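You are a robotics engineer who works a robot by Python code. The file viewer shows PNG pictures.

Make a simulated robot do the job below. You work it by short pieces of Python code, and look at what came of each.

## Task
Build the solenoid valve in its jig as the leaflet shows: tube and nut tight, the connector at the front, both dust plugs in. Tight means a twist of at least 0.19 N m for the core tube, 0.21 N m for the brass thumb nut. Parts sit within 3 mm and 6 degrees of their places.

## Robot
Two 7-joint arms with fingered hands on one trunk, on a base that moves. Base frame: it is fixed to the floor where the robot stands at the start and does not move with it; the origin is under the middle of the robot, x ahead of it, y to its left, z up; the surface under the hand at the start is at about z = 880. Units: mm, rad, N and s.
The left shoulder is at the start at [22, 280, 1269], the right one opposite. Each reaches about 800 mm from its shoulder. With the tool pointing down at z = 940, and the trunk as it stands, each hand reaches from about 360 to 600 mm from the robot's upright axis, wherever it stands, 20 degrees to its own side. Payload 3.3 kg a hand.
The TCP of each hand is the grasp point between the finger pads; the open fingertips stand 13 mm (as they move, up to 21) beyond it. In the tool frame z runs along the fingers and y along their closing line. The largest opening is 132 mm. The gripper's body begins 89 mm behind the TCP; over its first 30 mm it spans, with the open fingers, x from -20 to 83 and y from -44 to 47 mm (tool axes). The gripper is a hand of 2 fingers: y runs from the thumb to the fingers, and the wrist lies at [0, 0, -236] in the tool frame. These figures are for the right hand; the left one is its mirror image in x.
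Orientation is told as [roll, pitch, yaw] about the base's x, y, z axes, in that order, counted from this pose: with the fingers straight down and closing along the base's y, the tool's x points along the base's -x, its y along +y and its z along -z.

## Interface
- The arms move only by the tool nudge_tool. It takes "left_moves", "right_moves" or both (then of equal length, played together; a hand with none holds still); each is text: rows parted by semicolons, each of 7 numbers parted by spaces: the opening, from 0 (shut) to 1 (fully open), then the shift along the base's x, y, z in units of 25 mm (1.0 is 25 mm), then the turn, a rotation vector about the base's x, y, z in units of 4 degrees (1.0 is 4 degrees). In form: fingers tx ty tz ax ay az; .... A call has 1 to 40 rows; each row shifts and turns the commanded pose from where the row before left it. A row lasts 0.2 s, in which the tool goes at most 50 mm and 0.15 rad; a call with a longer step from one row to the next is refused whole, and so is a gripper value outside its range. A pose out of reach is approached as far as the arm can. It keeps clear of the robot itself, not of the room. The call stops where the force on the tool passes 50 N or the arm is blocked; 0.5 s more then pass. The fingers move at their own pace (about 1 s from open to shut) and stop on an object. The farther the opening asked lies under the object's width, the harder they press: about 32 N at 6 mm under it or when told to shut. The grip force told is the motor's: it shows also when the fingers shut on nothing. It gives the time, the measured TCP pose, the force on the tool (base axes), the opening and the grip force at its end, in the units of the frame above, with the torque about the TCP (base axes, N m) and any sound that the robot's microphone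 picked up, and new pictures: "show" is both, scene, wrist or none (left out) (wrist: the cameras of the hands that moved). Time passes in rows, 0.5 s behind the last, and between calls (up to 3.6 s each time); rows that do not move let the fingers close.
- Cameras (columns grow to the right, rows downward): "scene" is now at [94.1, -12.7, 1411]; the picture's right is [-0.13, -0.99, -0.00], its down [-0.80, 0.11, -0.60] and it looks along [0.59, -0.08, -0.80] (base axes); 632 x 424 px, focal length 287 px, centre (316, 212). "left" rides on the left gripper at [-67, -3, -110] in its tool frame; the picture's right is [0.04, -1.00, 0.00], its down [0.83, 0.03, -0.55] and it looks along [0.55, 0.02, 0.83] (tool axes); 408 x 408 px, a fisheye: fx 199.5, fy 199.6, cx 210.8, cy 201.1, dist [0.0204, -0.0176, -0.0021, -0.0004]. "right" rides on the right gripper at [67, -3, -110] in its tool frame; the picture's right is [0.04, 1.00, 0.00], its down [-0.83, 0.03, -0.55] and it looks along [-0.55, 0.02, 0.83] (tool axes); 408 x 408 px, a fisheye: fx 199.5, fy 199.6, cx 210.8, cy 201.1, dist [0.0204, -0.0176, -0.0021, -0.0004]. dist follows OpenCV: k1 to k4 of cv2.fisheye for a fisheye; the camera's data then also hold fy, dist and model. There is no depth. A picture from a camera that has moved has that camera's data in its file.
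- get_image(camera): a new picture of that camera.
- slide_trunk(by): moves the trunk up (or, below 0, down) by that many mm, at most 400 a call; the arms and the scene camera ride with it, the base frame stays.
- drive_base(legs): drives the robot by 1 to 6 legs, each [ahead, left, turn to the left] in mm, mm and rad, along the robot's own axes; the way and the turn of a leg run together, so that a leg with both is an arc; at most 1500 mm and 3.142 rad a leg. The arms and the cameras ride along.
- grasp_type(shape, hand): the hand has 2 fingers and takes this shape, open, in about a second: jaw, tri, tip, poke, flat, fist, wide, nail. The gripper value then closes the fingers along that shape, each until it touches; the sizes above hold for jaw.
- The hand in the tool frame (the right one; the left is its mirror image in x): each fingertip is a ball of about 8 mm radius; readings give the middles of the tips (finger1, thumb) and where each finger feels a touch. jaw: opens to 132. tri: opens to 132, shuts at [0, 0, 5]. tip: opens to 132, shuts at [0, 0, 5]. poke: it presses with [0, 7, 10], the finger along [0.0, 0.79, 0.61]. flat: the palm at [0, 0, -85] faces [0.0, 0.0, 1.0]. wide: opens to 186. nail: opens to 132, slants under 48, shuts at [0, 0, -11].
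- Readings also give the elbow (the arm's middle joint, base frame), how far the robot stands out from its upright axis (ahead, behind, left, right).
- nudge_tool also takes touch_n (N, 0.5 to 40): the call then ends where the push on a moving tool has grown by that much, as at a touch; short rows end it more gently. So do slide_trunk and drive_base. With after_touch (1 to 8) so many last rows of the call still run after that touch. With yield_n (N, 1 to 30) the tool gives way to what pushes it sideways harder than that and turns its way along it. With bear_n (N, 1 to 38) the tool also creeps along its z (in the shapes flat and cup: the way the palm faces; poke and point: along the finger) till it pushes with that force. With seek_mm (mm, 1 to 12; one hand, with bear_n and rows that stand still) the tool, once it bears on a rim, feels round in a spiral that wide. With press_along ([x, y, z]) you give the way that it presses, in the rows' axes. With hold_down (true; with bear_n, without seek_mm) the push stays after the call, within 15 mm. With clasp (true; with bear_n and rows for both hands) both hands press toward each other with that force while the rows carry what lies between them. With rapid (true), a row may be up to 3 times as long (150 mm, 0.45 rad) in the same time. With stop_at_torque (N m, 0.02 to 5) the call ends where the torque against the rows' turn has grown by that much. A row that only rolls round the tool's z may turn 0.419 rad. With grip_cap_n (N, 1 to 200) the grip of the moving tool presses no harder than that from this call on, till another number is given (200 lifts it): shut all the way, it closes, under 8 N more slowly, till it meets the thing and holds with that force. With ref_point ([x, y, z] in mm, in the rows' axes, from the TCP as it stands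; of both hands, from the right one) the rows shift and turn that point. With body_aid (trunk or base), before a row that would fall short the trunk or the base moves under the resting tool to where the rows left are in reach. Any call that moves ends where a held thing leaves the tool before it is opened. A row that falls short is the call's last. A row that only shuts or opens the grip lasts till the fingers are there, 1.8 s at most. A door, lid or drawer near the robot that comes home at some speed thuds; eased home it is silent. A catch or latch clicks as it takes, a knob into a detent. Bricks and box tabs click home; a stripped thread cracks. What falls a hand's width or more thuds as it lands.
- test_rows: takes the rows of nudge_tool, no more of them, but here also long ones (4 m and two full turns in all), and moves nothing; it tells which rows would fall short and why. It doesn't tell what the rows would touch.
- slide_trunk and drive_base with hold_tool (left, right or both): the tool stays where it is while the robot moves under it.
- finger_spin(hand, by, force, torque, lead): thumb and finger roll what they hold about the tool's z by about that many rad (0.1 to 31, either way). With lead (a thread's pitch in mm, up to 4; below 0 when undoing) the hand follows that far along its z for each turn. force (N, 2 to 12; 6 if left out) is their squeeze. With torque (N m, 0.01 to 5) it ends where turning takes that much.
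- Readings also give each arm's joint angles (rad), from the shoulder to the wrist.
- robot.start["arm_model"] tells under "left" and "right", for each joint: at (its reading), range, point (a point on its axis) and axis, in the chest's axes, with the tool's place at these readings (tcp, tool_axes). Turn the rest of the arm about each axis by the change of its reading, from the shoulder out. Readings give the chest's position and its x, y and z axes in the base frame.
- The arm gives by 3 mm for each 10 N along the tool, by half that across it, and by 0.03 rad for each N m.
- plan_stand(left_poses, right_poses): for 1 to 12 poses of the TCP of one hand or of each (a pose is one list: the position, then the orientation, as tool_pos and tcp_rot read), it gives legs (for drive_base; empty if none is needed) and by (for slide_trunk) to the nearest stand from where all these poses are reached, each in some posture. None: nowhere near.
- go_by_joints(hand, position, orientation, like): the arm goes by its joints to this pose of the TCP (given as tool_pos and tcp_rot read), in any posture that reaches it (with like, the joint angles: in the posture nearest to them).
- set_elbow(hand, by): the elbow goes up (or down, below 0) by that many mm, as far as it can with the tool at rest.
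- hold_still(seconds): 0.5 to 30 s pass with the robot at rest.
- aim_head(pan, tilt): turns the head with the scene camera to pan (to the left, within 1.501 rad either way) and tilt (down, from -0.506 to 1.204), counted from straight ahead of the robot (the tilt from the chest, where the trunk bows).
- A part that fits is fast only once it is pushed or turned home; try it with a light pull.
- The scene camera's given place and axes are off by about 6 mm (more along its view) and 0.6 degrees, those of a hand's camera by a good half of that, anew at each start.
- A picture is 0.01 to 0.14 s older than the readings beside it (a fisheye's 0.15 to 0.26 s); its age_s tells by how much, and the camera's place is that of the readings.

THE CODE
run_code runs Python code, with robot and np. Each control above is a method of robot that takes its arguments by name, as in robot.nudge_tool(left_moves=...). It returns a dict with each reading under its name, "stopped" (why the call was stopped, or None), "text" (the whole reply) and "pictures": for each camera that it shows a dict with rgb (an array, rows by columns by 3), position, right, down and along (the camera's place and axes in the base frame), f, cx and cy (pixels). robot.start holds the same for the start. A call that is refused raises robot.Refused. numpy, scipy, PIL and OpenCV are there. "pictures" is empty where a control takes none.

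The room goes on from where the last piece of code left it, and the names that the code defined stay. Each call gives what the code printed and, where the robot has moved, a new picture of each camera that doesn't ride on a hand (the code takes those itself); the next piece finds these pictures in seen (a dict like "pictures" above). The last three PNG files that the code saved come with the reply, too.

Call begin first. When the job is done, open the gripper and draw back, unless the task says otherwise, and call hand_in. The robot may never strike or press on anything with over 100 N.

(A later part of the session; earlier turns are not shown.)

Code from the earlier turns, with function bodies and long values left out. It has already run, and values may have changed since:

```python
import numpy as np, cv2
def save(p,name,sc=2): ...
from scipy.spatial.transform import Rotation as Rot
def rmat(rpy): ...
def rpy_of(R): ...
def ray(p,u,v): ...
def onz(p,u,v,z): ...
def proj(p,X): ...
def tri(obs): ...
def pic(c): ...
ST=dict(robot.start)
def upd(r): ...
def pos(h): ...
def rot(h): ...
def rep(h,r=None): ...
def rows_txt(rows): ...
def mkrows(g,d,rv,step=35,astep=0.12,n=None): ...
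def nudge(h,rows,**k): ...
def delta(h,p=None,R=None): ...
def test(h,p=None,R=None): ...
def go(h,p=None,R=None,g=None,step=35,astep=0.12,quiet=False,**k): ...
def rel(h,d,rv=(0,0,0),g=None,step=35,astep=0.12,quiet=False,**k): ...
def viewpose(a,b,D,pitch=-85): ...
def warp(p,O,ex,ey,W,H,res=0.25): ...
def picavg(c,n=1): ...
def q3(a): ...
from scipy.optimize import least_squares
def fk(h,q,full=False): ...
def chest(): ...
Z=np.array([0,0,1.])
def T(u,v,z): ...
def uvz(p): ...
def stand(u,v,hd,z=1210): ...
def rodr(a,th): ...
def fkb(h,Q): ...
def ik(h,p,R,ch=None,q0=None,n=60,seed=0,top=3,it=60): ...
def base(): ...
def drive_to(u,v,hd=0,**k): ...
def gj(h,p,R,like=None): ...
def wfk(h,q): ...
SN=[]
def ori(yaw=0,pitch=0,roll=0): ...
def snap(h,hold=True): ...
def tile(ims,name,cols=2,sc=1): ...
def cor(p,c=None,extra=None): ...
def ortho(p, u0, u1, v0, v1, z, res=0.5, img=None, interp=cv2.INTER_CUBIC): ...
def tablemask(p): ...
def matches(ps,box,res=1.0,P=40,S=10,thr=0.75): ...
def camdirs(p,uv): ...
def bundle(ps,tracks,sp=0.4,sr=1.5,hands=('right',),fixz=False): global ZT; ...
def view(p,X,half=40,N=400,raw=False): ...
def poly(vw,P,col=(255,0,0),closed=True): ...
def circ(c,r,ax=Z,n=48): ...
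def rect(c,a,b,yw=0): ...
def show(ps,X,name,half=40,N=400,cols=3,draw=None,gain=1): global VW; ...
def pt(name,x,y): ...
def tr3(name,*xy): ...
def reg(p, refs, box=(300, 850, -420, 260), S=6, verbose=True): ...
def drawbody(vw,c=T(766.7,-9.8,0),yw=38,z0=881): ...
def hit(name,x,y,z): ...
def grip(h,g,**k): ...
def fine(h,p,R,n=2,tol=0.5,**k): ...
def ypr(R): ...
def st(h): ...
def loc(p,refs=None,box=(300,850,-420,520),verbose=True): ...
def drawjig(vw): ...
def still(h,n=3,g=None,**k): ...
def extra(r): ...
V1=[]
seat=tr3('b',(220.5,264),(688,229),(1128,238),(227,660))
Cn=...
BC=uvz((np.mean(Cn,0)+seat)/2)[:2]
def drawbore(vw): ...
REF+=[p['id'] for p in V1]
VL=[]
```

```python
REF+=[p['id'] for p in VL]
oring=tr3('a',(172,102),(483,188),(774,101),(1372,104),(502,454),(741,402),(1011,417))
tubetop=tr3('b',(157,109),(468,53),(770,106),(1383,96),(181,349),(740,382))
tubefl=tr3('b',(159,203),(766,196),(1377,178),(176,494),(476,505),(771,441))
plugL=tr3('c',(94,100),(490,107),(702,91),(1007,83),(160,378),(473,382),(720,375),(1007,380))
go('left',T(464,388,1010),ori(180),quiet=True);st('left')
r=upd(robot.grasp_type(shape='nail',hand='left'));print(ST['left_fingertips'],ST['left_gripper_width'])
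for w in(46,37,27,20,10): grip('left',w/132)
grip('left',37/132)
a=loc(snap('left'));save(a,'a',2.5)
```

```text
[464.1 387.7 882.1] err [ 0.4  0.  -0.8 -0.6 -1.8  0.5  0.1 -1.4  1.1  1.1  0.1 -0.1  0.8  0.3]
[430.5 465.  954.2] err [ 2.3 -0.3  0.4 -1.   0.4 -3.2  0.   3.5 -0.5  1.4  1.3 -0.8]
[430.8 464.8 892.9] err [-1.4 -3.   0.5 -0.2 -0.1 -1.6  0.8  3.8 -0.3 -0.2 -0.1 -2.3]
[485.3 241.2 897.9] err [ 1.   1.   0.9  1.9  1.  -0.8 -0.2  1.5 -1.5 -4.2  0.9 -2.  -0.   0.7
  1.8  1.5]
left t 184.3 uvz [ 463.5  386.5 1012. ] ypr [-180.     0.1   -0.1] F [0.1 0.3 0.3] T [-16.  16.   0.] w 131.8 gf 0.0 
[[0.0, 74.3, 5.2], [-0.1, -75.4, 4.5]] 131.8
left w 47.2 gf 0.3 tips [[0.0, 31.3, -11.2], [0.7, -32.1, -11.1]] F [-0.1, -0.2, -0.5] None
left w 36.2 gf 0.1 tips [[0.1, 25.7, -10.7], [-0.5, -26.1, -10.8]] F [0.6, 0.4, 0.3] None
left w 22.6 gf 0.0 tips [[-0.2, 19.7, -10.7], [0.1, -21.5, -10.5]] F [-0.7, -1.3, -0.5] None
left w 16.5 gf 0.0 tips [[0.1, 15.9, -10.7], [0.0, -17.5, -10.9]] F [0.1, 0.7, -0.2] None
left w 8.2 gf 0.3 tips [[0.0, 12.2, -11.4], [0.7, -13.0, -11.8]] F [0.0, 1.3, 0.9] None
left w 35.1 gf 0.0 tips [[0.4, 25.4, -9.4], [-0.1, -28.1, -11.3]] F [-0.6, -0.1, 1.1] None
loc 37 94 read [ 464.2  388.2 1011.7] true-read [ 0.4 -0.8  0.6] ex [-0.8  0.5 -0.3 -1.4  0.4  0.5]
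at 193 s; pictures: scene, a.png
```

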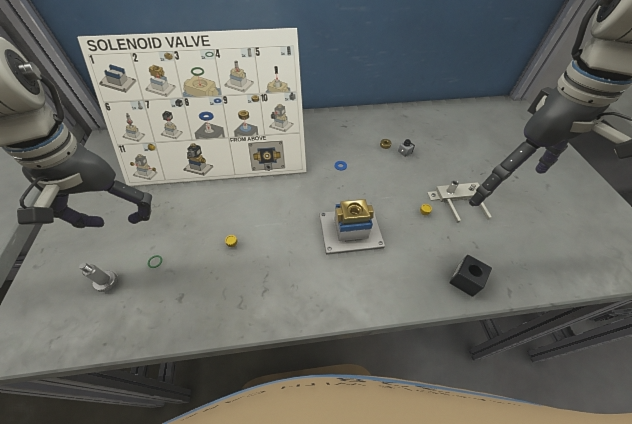

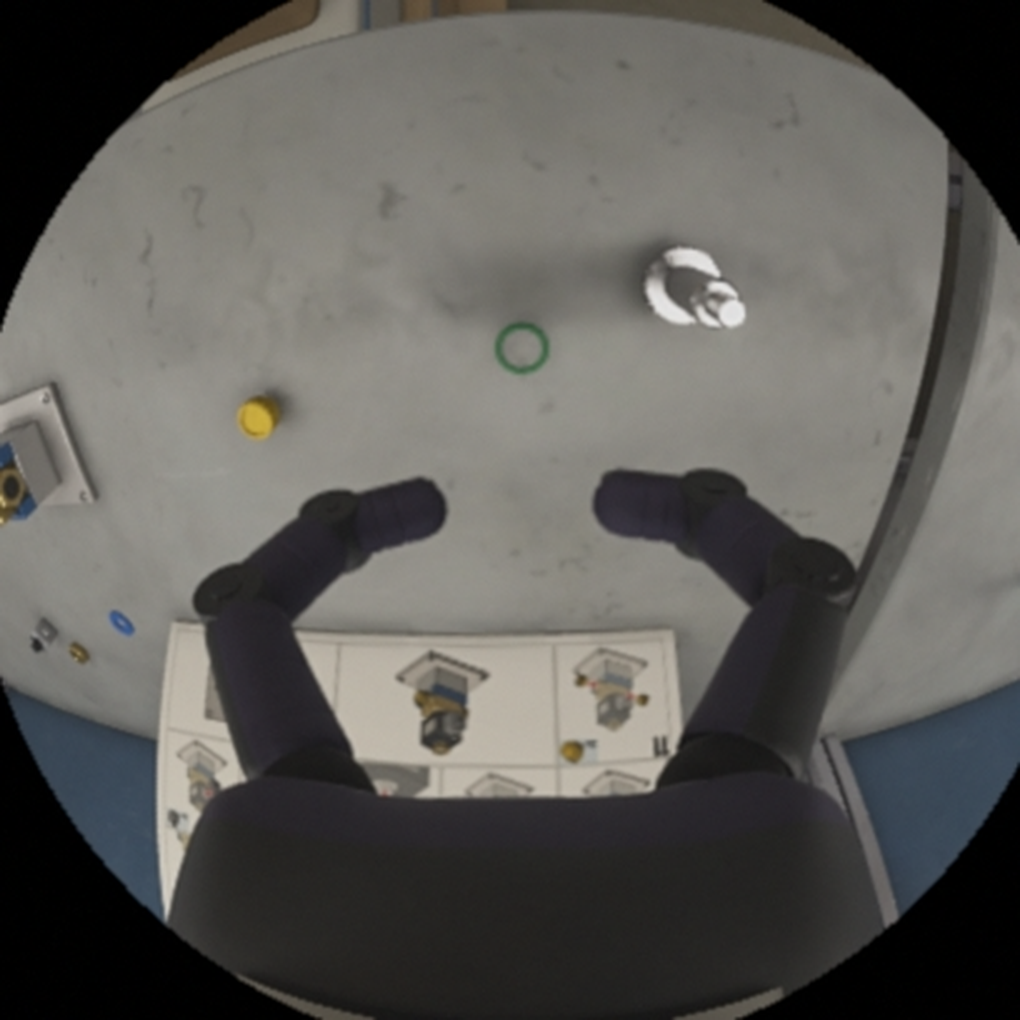

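```python
def rotto(h,p,y0,y1,**k):
    n=int(np.ceil(abs(y1-y0)/90))
    for i in range(1,n+1): go(h,p,ori(y0+(y1-y0)*i/n),quiet=True,**k)
def tipmid(h): return np.mean(ST[h+'_fingertips'],0)
rotto('left',T(464,388,1012),180,-35)
Ro=ori(-35);tm=tipmid('left');print(tm,ST['left_joint angles'])
po=np.r_[oring[:2],0]-Ro@np.array([0,tm[1],0])
go('left',po+Z*915,Ro,quiet=True);fine('left',po+Z*888,Ro,step=10)
a=loc(snap('left'))
show([a],oring,'a',45,700,draw=lambda vw:poly(vw,circ(oring,13.5)));
```

```text
[  0.2  -1.4 -10.4] [2.161, 0.536, -2.224, 1.909, -1.098, 0.358, -2.459]
left t 203.6 uvz [464.8 389.4 888.7] ypr [-35.    0.1   0.2] F [ 0.1  0.8 -0.2] T [ -9.  -3. -20.] w 35.3 gf 0.2 
loc 38 56 read [464.6 389.3 888.7] true-read [ 0.5 -0.5  0.5] ex [ 0.1 -0.2 -0.8  0.6 -0.   0. ]
at 204 s; pictures: scene, a.png
```

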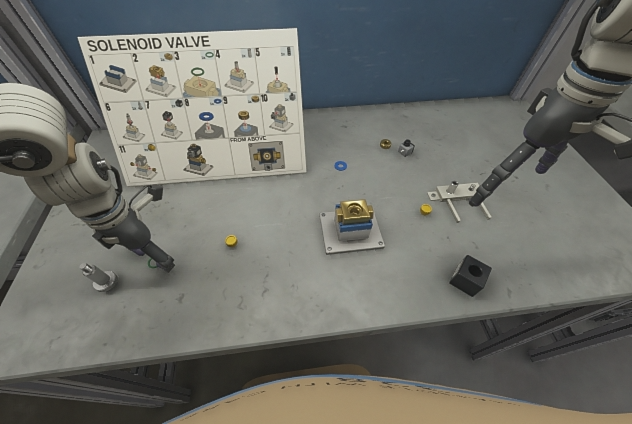

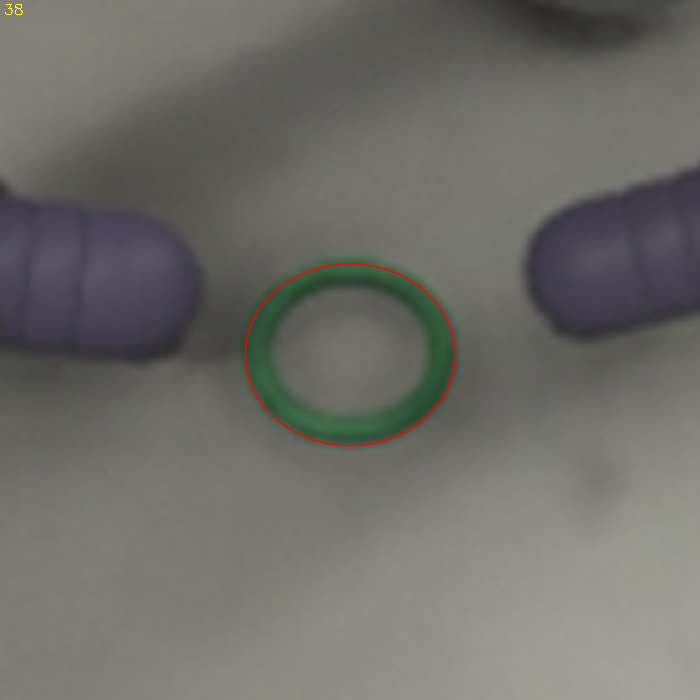

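```python
def tipsw(p,tips=None):
    tips=ST[p['h']+'_fingertips'] if tips is None else tips
    return [p['tp']+p.get('dT',0)+p['tR']@np.array(t) for t in tips]
def drawtips(vw,p,tips=None):
    for t in tipsw(p,tips): poly(vw,circ(t,8,(t-vw['position'])/np.linalg.norm(t-vw['position'])),(0,255,255))
go('left',po+Z*882,Ro,step=3,quiet=True);st('left')
r=still('left',6,bear_n=3);st('left');extra(r);print(ST['left_fingertips'])
a=loc(snap('left'))
show([a],oring,'a',45,700,draw=lambda vw:(poly(vw,circ(oring,13.5)),drawtips(vw,a)));print([uvz(t) for t in tipsw(a)],uvz(np.mean(tipsw(a),0)),uvz(oring))
```

```text
left t 205.0 uvz [465.2 389.3 880.7] ypr [-35.    0.1   0.2] F [-0.1 -0.9 -0.5] T [-10.  28.   0.] w 35.3 gf 0.0 
left t 206.7 uvz [465.1 389.2 877.3] ypr [-34.9  -0.1  -0.1] F [-0.3  1.1  3.2] T [22. -3.  0.] w 37.3 gf 0.0 
   | left_mean force: [-0.02, 0.29, 1.05]
   | left_touch: [[-0.2, 22.4, -2.4], [0.0, -27.3, -3.1]]
   | right_mean force: [0.04, 0.05, 0.21]
[[0.1, 26.1, -10.7], [-0.1, -28.1, -11.3]]
loc 39 35 read [465.1 389.2 877.3] true-read [ 1.4 -1.6  1.4] ex [ 0.4 -1.  -2.3 -0.   0.3  0.2]
[array([481.3, 409.1, 889.3]), array([450.5, 364.5, 890. ])] [465.9 386.8 889.7] [464.1 387.7 882.1]
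at 207 s; pictures: scene, a.png
```

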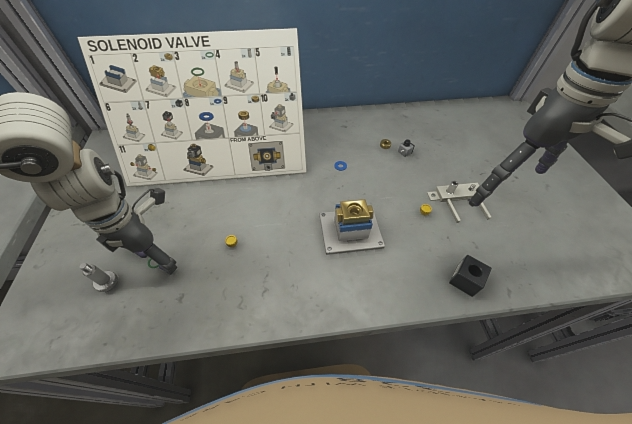

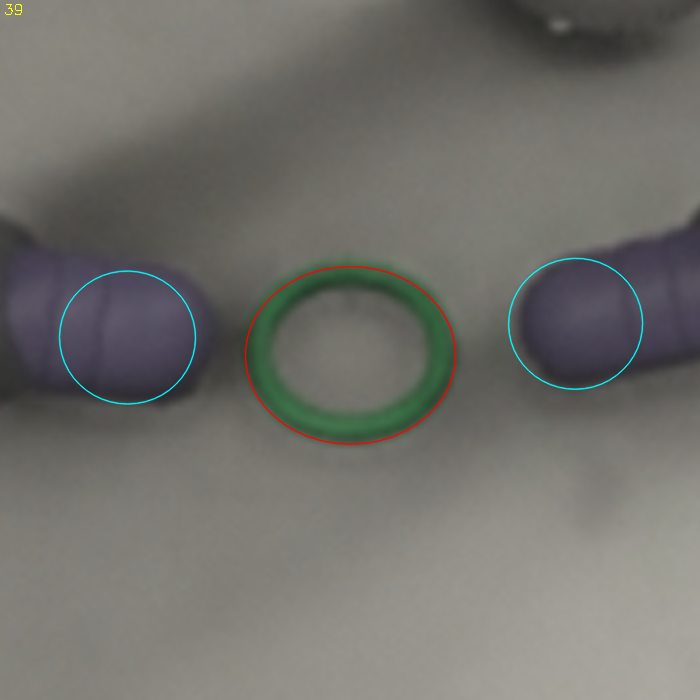

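```python
rel('left',[0,0,3],quiet=True);rel('left',T(-2.5,-0.4,0),quiet=True)
r=still('left',6,bear_n=3);st('left')
a=loc(snap('left',hold=False))
r=still('left',1,g=0,bear_n=3,grip_cap_n=5);st('left');extra(r)
b=loc(snap('left',hold=False))
rel('left',[0,0,32],step=8,quiet=True);st('left')
c=loc(snap('left'))
tile([view(p,p['tp'],40,450) for p in(a,b,c)],'a',3)
```

```text
left t 209.6 uvz [462.7 388.2 877.8] ypr [-34.8  -0.2  -0.1] F [ 1.4 -0.1  3.8] T [ 38.  13. -40.] w 37.4 gf 0.0 
loc 40 39 read [462.7 388.2 877.8] true-read [ 1.5 -0.3  0.1] ex [-0.5 -0.9 -0.9  1.4 -1.3 -1.3]
left t 210.3 uvz [462.4 388.6 876.3] ypr [-35.   -0.2  -0.1] F [-0.7  0.8  3.1] T [ 35.  -9. -10.] w 27.2 gf 0.1 
   | left_touch: [[-0.1, 17.8, -3.6], [-0.5, -21.3, -4.2]]
loc 41 38 read [462.4 388.6 876.3] true-read [1.8 0.  0.5] ex [-0.8 -0.8 -1.2  1.1 -2.2 -2.2]
left t 211.5 uvz [461.7 388.3 906.9] ypr [-35.   -0.2  -0.2] F [ 0.3 -0.1 -0.1] T [ -1.  32. -30.] w 20.7 gf 5.2 
loc 42 68 read [462.  388.4 906.6] true-read [ 1.4 -0.5  1. ] ex [-0.6 -0.6 -1.6  0.2  1.   1.7]
at 212 s; pictures: scene, a.png
```

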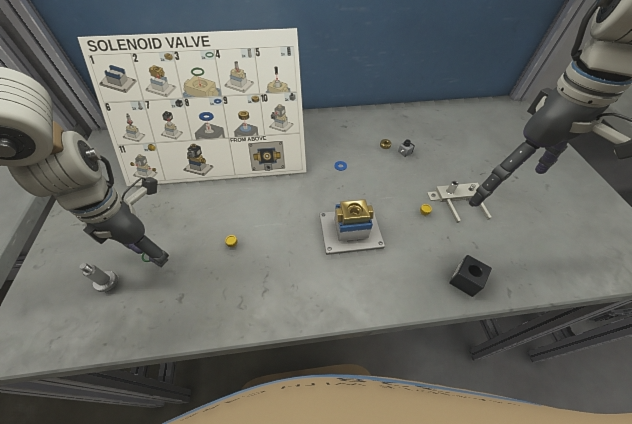

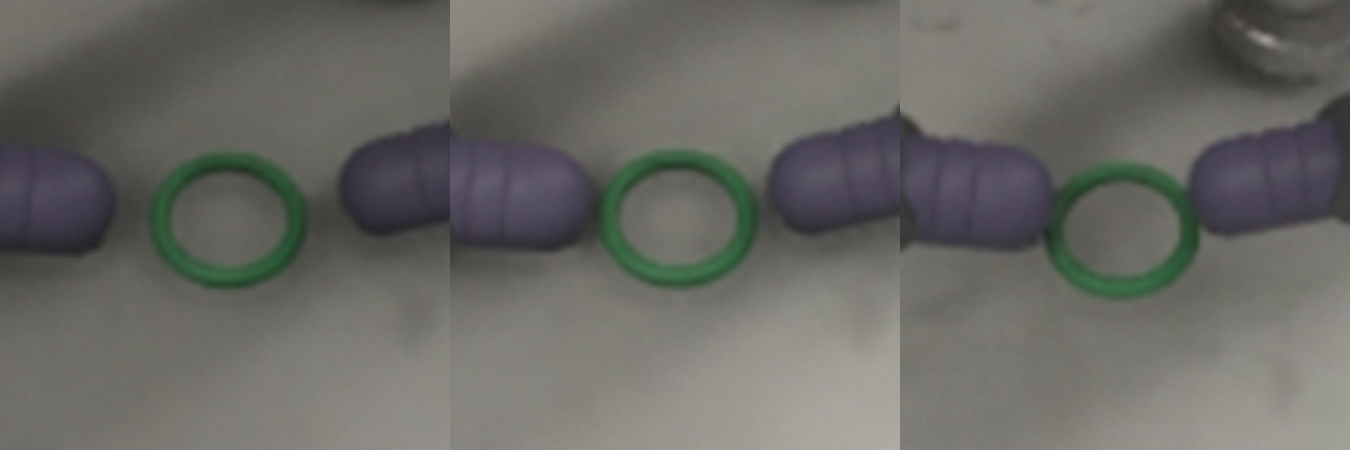

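```python
go('left',T(464,388,1010),Ro,step=15,quiet=True);go('left',T(480,250,1020),ori(0),step=25,quiet=True);st('left')
S2=seen['scene'];print(uvz(onz(S2,475,352,0)),uvz(onz(S2,160,402,0)))
r=upd(robot.aim_head(pan=-1.0,tilt=0.6));S3=r['pictures']['scene'];save(S3,'a',2)
upd(robot.aim_head(pan=0,tilt=0.929));
```

```text
left t 215.6 uvz [ 480.8  249.5 1020.6] ypr [0.4 0.3 0. ] F [0.3 0.3 0.1] T [ -6. -44.   0.] w 20.7 gf 5.0 
[ 341.  -622.2    0. ] [336.8 736.5   0. ]
at 219 s; pictures: scene, a.png
```

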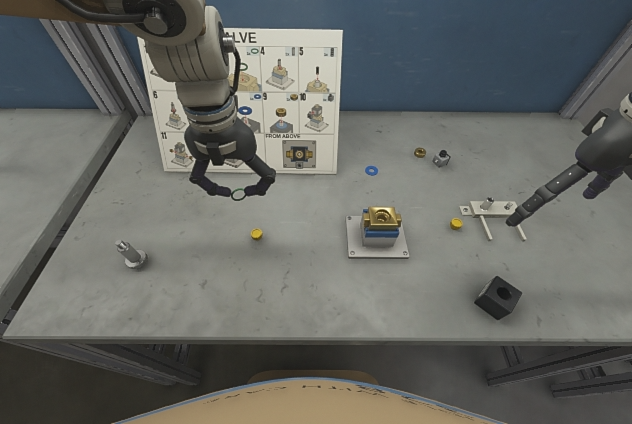

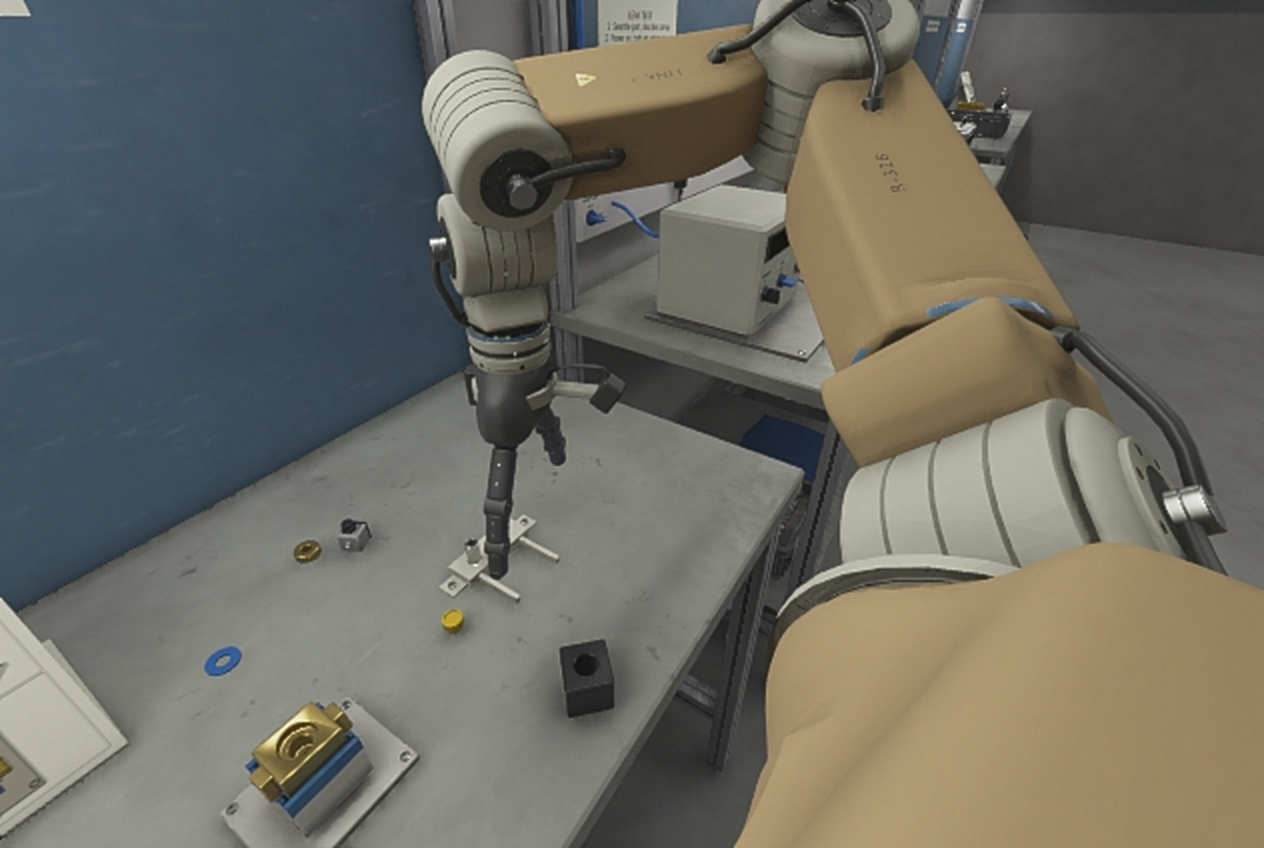

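```python
r=drive_to(80,-100,0);st('left');st('right')
print(ik('right',T(484,-160,985),ori(90,-50),q0=ST['right_joint angles']))
print(ik('right',T(484,-120,985),ori(90,-50),q0=ST['right_joint angles']))
print(ik('left',T(484,-4,960),ori(0),q0=ST['left_joint angles']))
a=loc(snap('left'))
tile([view(p,p['tp'],40,450) for p in(c,a)],'a',3)
```

```text
base [ 80.8 -94.6] -0.0 None
left t 221.0 uvz [ 478.3   23.2 1019.2] ypr [0.1 0.3 0.1] F [-0.1  0.1  0.6] T [ -3. -22.   0.] w 19.0 gf 5.0 
right t 221.0 uvz [ 430.  -457.9 1060. ] ypr [20.   0.3  0.2] F [ 0.1  0.6 -0.3] T [22. -3. 20.] w 131.8 gf 0.0 
[(0.0, 0.68, [1.58, 0.67, -1.89, 1.74, -0.47, 0.35, -0.39], [148.0, -623.0, 1249.0])]
[(0.0, 0.69, [1.57, 0.56, -1.87, 1.71, -0.45, 0.29, -0.33], [172.0, -602.0, 1246.0])]
[(0.0, 0.41, [1.93, 0.02, -2.11, 1.51, -1.05, 0.37, -1.64], [416.0, 24.0, 1343.0])]
loc 43 57 read [ 479.1   24.8 1019.6] true-read [0.1 0.4 0.6] ex [-0.6  0.4 -0.5  0.9  1.1 -0.1]
at 221 s; pictures: scene, a.png
```

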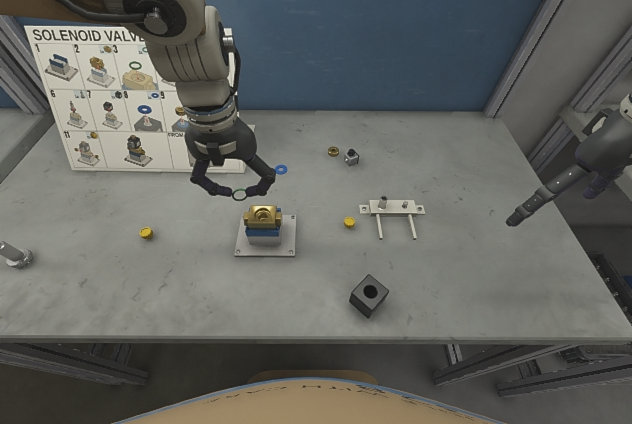

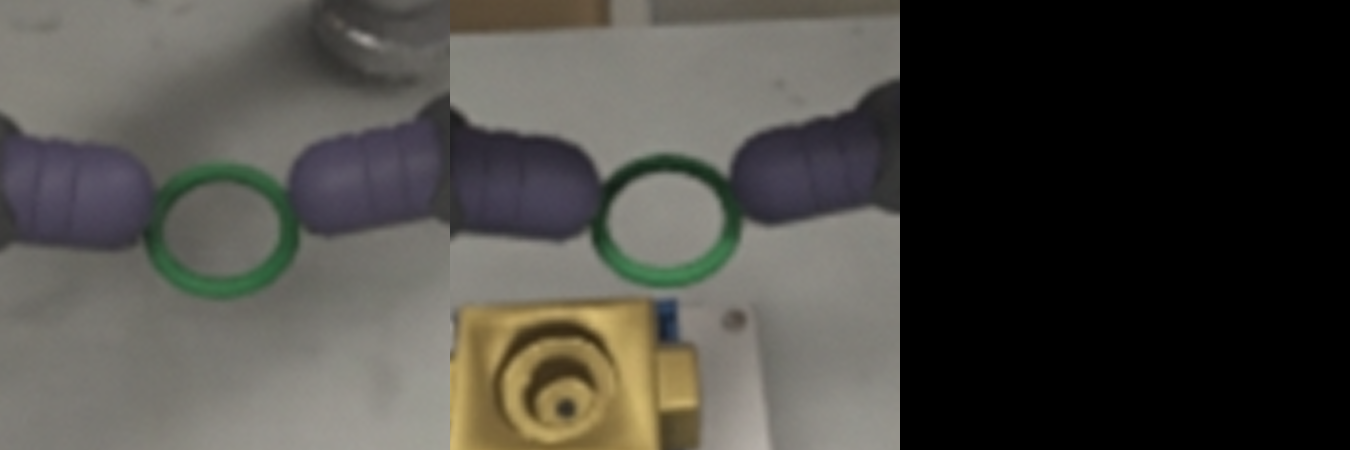

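```python
from scipy.ndimage import map_coordinates
def fitring(ps,c0,r,score,fixr=True,fixn=False,w=3,excl=None):
    x=np.r_[c0,0,0,r]
    def pts(x,t,dr=0):
        R=Rot.from_rotvec([x[3],x[4],0]).as_matrix();return x[:3]+((x[5]+dr)*np.stack([np.cos(t),np.sin(t),0*t],-1))@R.T
    t=np.linspace(0,2*np.pi,48,endpoint=False)
    for it in range(5):
        obs=[]
        for p in ps:
            q=cor(p);S=score(p['rgb'].astype(float));uv=proj(q,pts(x,t));tg=proj(q,pts(x,t+.01))-uv;n=np.stack([tg[:,1],-tg[:,0]],1);n/=np.linalg.norm(n,axis=1)[:,None]
            s=np.linspace(-w,w,25)*(2 if it==0 else 1.3);PP=uv[:,None]+s[None,:,None]*n[:,None]
            v=map_coordinates(S,[PP[...,1],PP[...,0]],order=3);mx=v.max(1);v=(v-0.4*mx[:,None]).clip(0)
            ok=mx>0.45*np.median(mx);o=(v*s).sum(1)/(v.sum(1)+1e-9);obs.append((q,uv+o[:,None]*n,n,ok))
        def f(y):
            return np.r_[np.concatenate([(((proj(q,pts(y,t))-m)*n).sum(1))[ok] for q,m,n,ok in obs]),(y[5]-r)*(100 if fixr else 0),y[3:5]*(1000 if fixn else 1)]
        x=least_squares(f,x,loss='soft_l1',f_scale=0.3).x
    return x
green=lambda im:im[...,1]-(im[...,0]+im[...,2])/2
x=fitring([SN[i] for i in(28,30,32,35,36,38)],oring,11.8,green,fixr=False,fixn=True);print(uvz(x[:3]),x[5]);RR_=x[5]
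def intool(p,X): return p['tR'].T@(X-p['tp']-p.get('dT',0))
for p in(SN[40],SN[42],SN[43]):
    x=fitring([p],p['tp']+Z*2,RR_,green);print(p['id'],intool(p,x[:3]),np.degrees(x[3:5]))
go('right',T(484,-330,1040),ori(90,-20),quiet=True);go('right',T(484,-150,975),ori(90,-45),quiet=True);st('right')
go('left',T(484.2,-4.6,975),ori(0),step=15,quiet=True);st('left')
a=loc(snap('left'));b=loc(snap('right',hold=False))
tile([b['rgb'],view(a,T(*BC,968),35,408),view(b,T(*BC,968),35,408)],'a',3,1.2)
```

```text
[464.2 387.6 883.2] 11.705214592134162
40 [ 0.3 -0.3 -4.7] [1.4 0.2]
42 [ 0.3 -1.1 -0.3] [3.7 0.3]
43 [ 1.3 -2.  -0.4] [2.1 2.8]
right t 225.8 uvz [ 483.9 -147.8  975.7] ypr [ 89.6 -45.    0.1] F [-0.5  0.3 -0.2] T [-7. 19. 20.] w 131.8 gf 0.0 
left t 227.1 uvz [482.7  -5.8 974.1] ypr [0.2 0.1 0.1] F [ 0.5 -0.5  0. ] T [-3.  9. 10.] w 20.2 gf 4.9 
loc 44 49 read [483.2  -5.5 973.9] true-read [-0.7 -0.   2.4] ex [-0.1  1.9 -1.6 -0.2  1.3 -1.1]
loc 45 11 read [ 484.1 -148.3  975.8] true-read [-0.7 -0.4  0. ] ex [ 0.4 -0.  -0.4 -0.2  1.8  0.4]
at 228 s; pictures: scene, a.png
```

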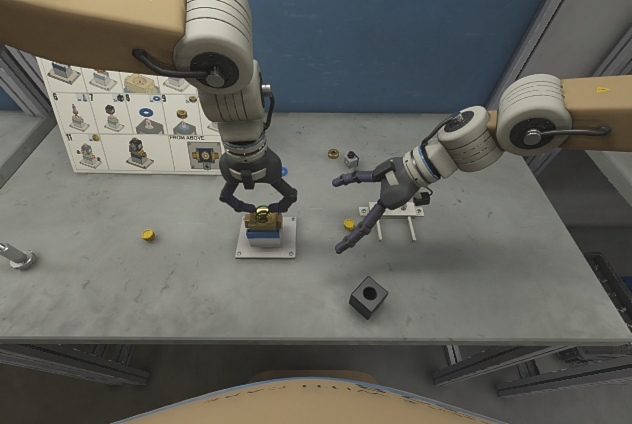

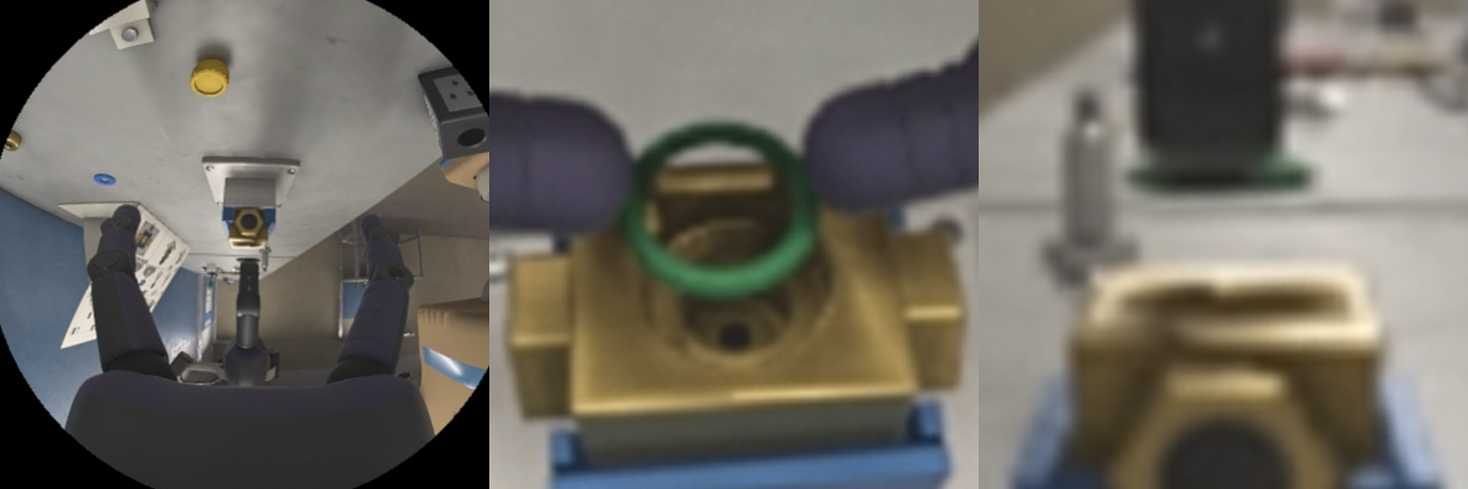

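```python
def drawbore(vw,z=960):
    c=T(*BC,0);poly(vw,circ(c+Z*960,14.2));poly(vw,rect(c+Z*960,41,49.3));poly(vw,circ(c+Z*937,2.5),(0,255,255))
go('right',T(484,-105,975),ori(90,-45),quiet=True)
go('left',T(484.2,-2.8,962),ori(0),step=5,quiet=True);st('left')
a=loc(snap('left'));b=loc(snap('right',hold=False))
x=fitring([a],a['tp']+Z*2,RR_,green);print(uvz(x[:3]),np.degrees(x[3:5]))
show([a,b],T(*BC,961),'a',32,650,draw=drawbore);
```

```text
left t 229.3 uvz [484.1  -2.  961.3] ypr [0.2 0.1 0.1] F [ 0.4 -0.1 -0.5] T [-16.  16. -10.] w 20.2 gf 5.3 
loc 46 54 read [484.1  -2.1 961.5] true-read [-1.6  0.1  1.7] ex [-0.3  2.1 -0.5 -1.   1.4 -0.9]
loc 47 15 read [ 483.8 -106.   973.9] true-read [ 0.3 -0.   0.1] ex [-0.3  0.  -0.  -0.4 -0.2  1.1]
[482.5  -3.2 961.1] [1.9 8.2]
at 230 s; pictures: scene, a.png
```

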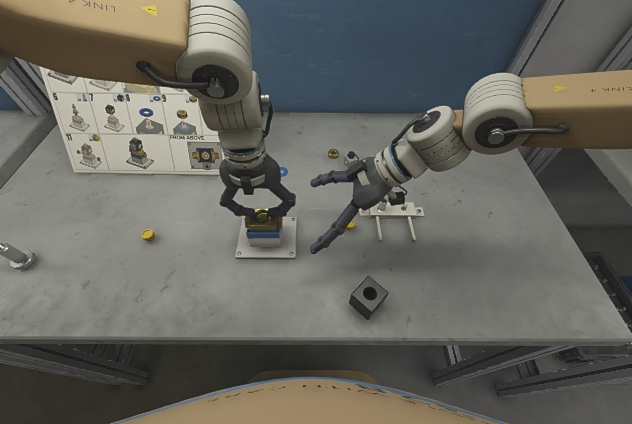

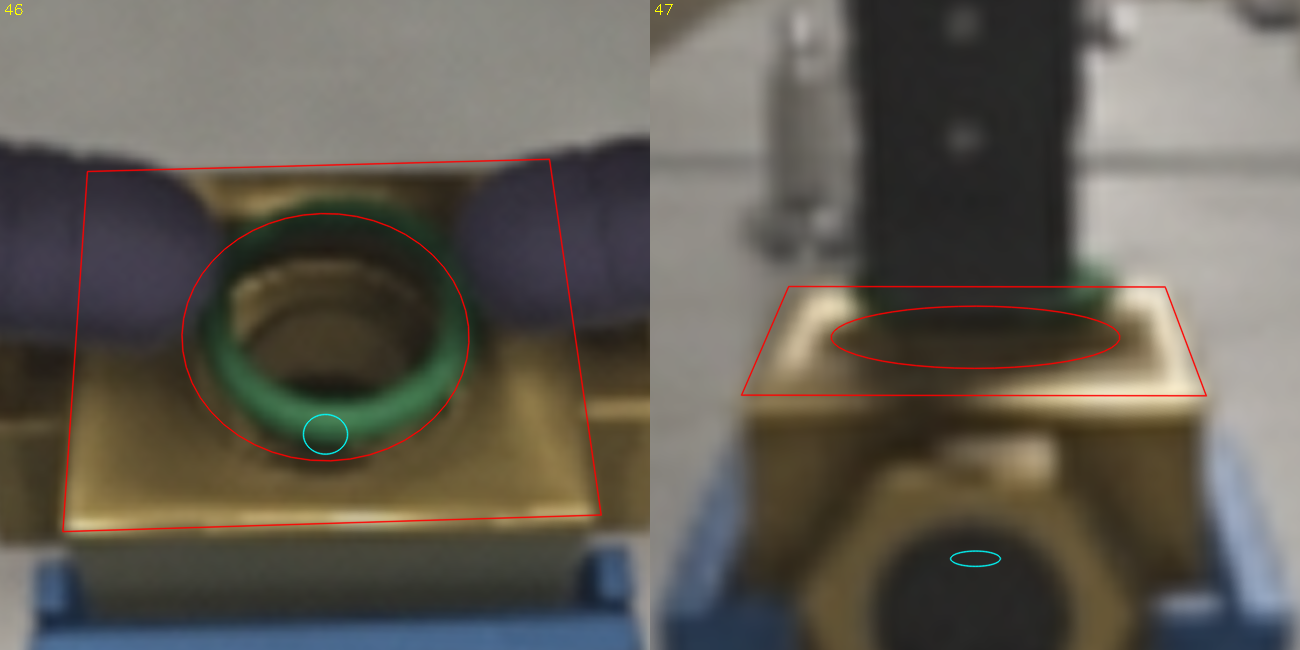

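```python
rel('left',T(0,-0.8,-1),quiet=True);st('left')
r=still('left',4,bear_n=1.5);st('left');extra(r)
a=loc(snap('left',hold=False));b=loc(snap('right',hold=False))
show([a,b],T(*BC,961),'a',25,650,gain=1.5);
```

```text
left t 230.5 uvz [483.5  -3.6 960.3] ypr [0.2 0.1 0. ] F [ 0.3 -0.6  0.3] T [ -3. -22. -10.] w 20.2 gf 5.2 
left t 231.7 uvz [483.5  -3.5 959.5] ypr [0.2 0.1 0. ] F [0.4 0.3 0.2] T [ 19. -25. -10.] w 20.2 gf 4.8 
   | left_mean force: [0.04, -0.05, 0.04]
   | left_touch: [[0.4, 12.0, -4.1], [-2.2, -15.3, -3.1]]
   | right_mean force: [-0.17, -0.04, -0.18]
loc 48 52 read [483.5  -3.5 959.5] true-read [0.2 0.8 1.4] ex [-1.   0.8 -1.3  1.   1.  -1.1]
loc 49 14 read [ 483.8 -106.   973.9] true-read [0.4 0.1 0. ] ex [-0.4  0.   0.1 -0.1 -0.5  1.4]
at 232 s; pictures: scene, a.png
```

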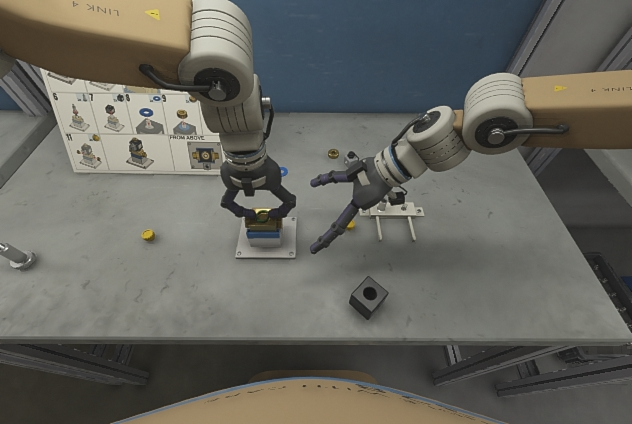

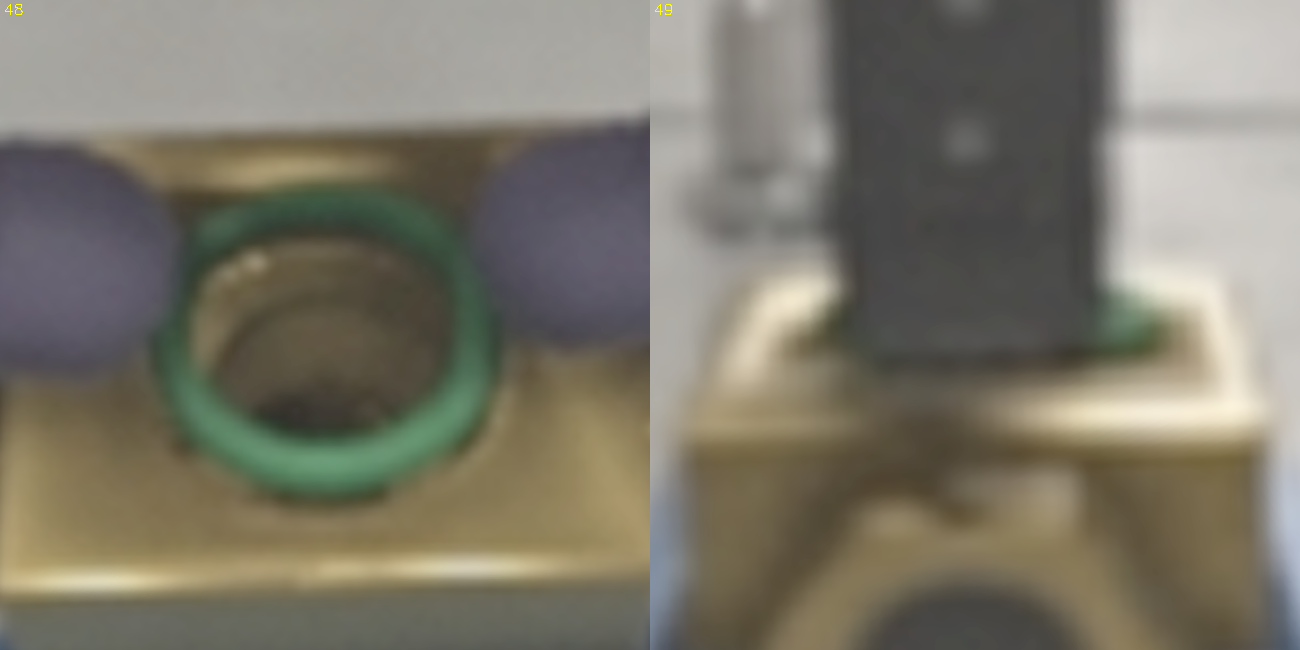

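```python
rel('left',T(-0.4,0,-1),quiet=True)
r=still('left',5,bear_n=2);st('left');extra(r)
a=snap('left',hold=False)
grip('left',33/132);still('left',3)
b=snap('left')
rel('left',[0,0,25],step=8,quiet=True)
go('left',T(470,-4,990),ori(0,-15),g=45/132,quiet=True)
c=loc(snap('left'))
show([a,b,c],T(*BC,958),'a',25,450,gain=1.3);
```

```text
left t 233.5 uvz [482.5  -2.5 956.3] ypr [ 0.2 -0.1 -0. ] F [ 0.5 -1.   1.9] T [-13.   6.  40.] w 20.3 gf 5.3 
   | left_mean force: [0.07, -0.35, 1.03]
   | left_touch: [[0.5, 12.3, -4.0], [-2.1, -15.2, -2.9]]
   | right_mean force: [0.12, 0.16, 0.22]
left w 35.4 gf 1.7 tips [[0.1, 24.6, -10.9], [0.1, -27.8, -11.9]] F [-1.0, -0.1, 0.2] None
loc 52 85 read [470.7  -5.1 989.5] true-read [-1.   0.2  1.8] ex [-0.4  1.6 -1.4  0.7  1.5 -1.4]
at 239 s; pictures: scene, a.png
```

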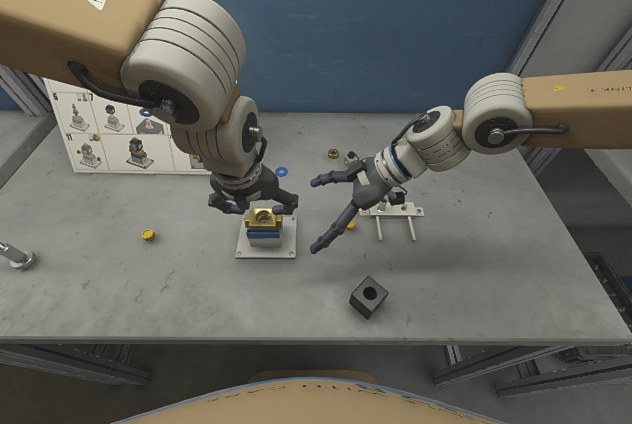

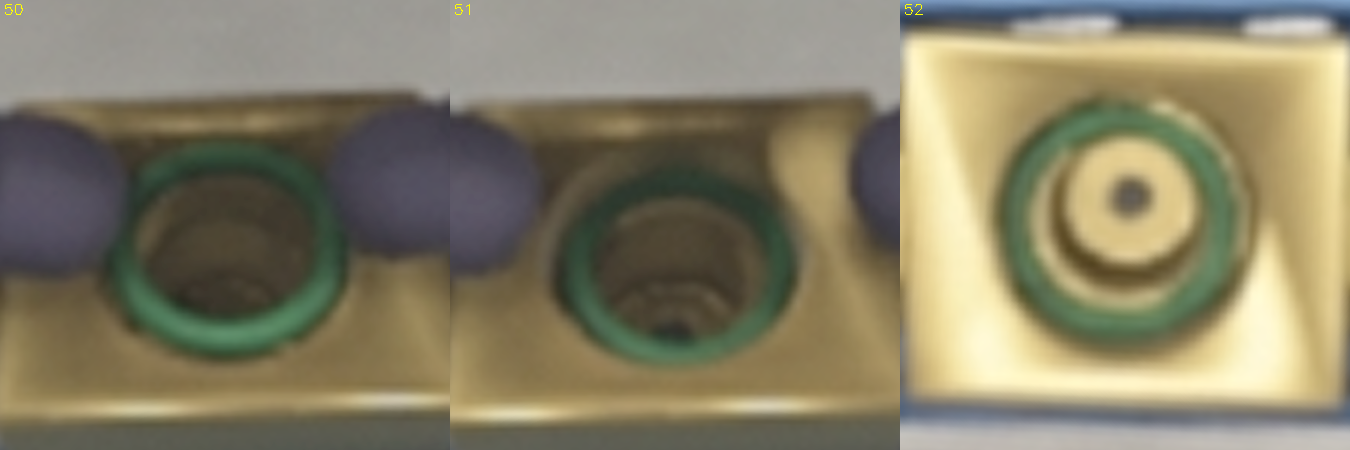

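```python
go('left',T(470,200,1050),ori(0),quiet=True);st('left')
go('right',T(484,-200,1040),ori(60,-10),g=0.8,quiet=True)
r=drive_to(80,60,0);st('right');st('left')
VV=[]
for (u,v,z,yw,pc) in[(484,-4,985,90,0),(495,-4,985,0,5)]:
    go('right',T(u,v,z),ori(yw,pc),quiet=True);VV.append(loc(snap('right')))
x=fitring(VV+[c],T(*BC,955),RR_,green);print('ring',uvz(x[:3]),np.degrees(x[3:5]))
show(VV,T(*BC,958),'b',25,450,gain=1.3)
go('right',T(520,-200,1000),ori(0),quiet=True)
VH=[]
for (u,v,z,yw,pc) in[(560,-270,960,0,5),(540,-270,955,0,-25),(555,-250,960,90,-20),(555,-270,960,180,0)]:
    go('right',T(u,v,z),ori(yw,pc),quiet=True);VH.append(loc(snap('right')))
show(VH+[SN[1],SN[9]],T(560,-270,905),'a',50,480);
```

```text
left t 240.7 uvz [ 469.7  201.8 1050.8] ypr [-0.3 -0.2  0.1] F [ 0.8 -0.1  0.1] T [ 19.   7. -10.] w 43.2 gf 0.0 
base [81.5 56.8] -0.1 None
right t 244.9 uvz [ 482.2  -46.3 1038.5] ypr [ 60.1 -10.   -0.2] F [ 0.4 -0.6 -0.2] T [ 3. -9.  0.] w 104.2 gf 0.1 
left t 244.9 uvz [ 470.3  357.6 1049.5] ypr [-0.1  0.4 -0.2] F [-0.6  0.1  0.1] T [ -3. -22.  10.] w 43.2 gf 0.0 
loc 53 77 read [484.3  -3.4 985.7] true-read [ 0.  -0.5 -0.6] ex [-0.1 -0.8  0.3 -0.2  0.7  0.3]
loc 54 79 read [495.8  -4.3 984.3] true-read [-0.1 -0.2 -0.1] ex [-0.2 -0.   0.1  1.4 -0.5  0.7]
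ring [483.9  -3.6 953.4] [-2.8 -0.4]
loc 55 40 read [ 559.6 -270.9  959.1] true-read [ 0.1 -0.   0.4] ex [ 0.1  0.3 -0.3  0.2 -1.2 -1.1]
loc 56 25 read [ 539.3 -269.8  955.2] true-read [ 0.2 -0.8 -0.3] ex [-0.7 -0.3  0.3 -0.8 -1.  -0.2]
loc 57 39 read [ 555.1 -249.3  959.4] true-read [-0.1  0.   0.4] ex [ 0.3  0.1 -0.2 -1.5 -1.  -0.7]
loc 58 21 read [ 555.  -270.1  960. ] true-read [-0.1 -0.8 -0.1] ex [ 0.7  0.3  0.2  1.6  0.8 -0.6]
at 265 s; pictures: scene, b.png, a.png
```

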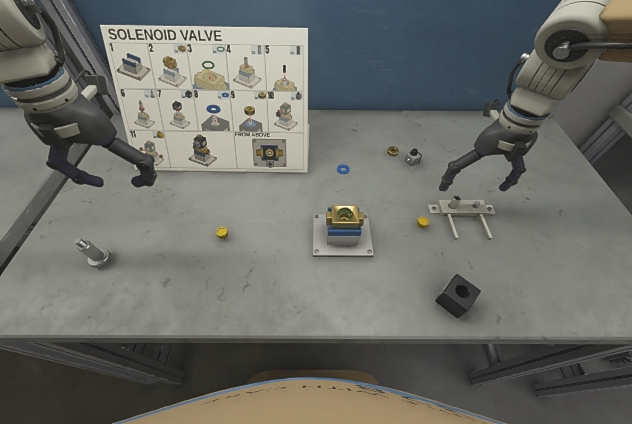

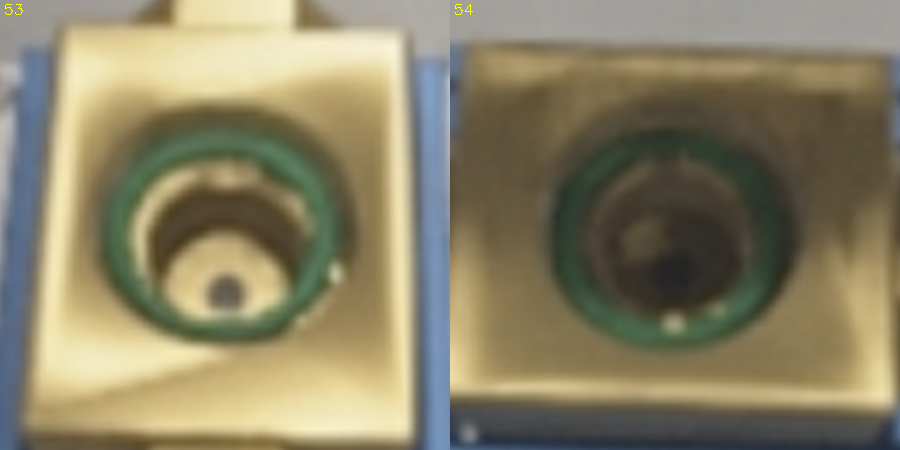

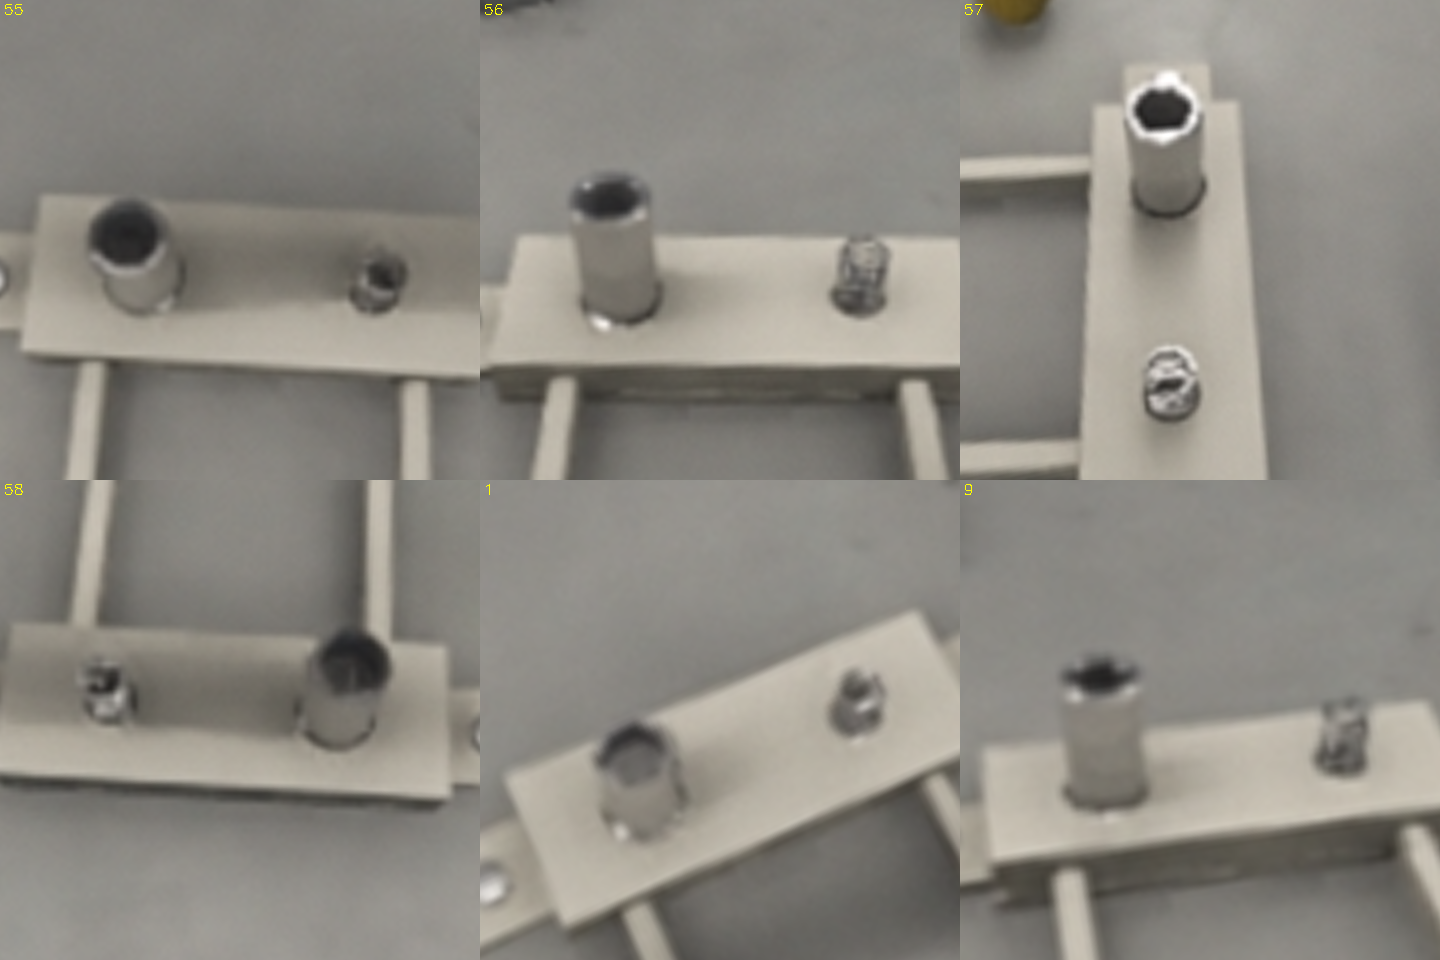

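```python
REF+=[p['id'] for p in VH]
pl_top=tr3('a',(128,236),(610,197),(1164,110),(353,661),(636,752),(1100,675))
pl_bot=tr3('a',(146,276),(621,296),(1168,186),(336,714),(645,802),(1105,788))
sp_top=tr3('a',(384,271),(865,250),(1170,369),(102,678),(861,690),(1345,710))
sp_bot=tr3('a',(375,289),(859,298),(1171,397),(110,699),(856,712),(1341,760))
def d_(vw):
    poly(vw,circ(pl_top,7.25));poly(vw,circ(pl_top,5),(0,255,0));poly(vw,circ(sp_top,4.3));poly(vw,circ(sp_bot,5.2),(0,255,0));poly(vw,circ(pl_bot,8),(0,255,0))
show(VH,(pl_top+sp_bot)/2,'a',40,650,cols=2,draw=d_);
```

```text
[ 553.5 -249.3  923. ] err [-0.4  2.8  0.1 -0.9 -0.6 -2.2 -2.8  1.7 -1.9 -1.1  0.7  1.1]
[ 553.7 -249.3  894.7] err [-2.4  1.   1.  -0.6  1.2 -0.5 -1.2 -0.8 -1.8 -0.3  2.2  1.1]
[ 553.4 -299.1  908.4] err [-1.6  2.4  0.5  1.5  1.1 -0.2 -0.2 -0.6 -0.2 -3.1 -0.1 -0.3]
[ 553.3 -299.6  894.9] err [-0.2  1.2  1.1 -1.4  1.9 -2.8 -1.   0.5 -0.3  1.4  1.6  1.1]
at 265 s; pictures: a.png
```

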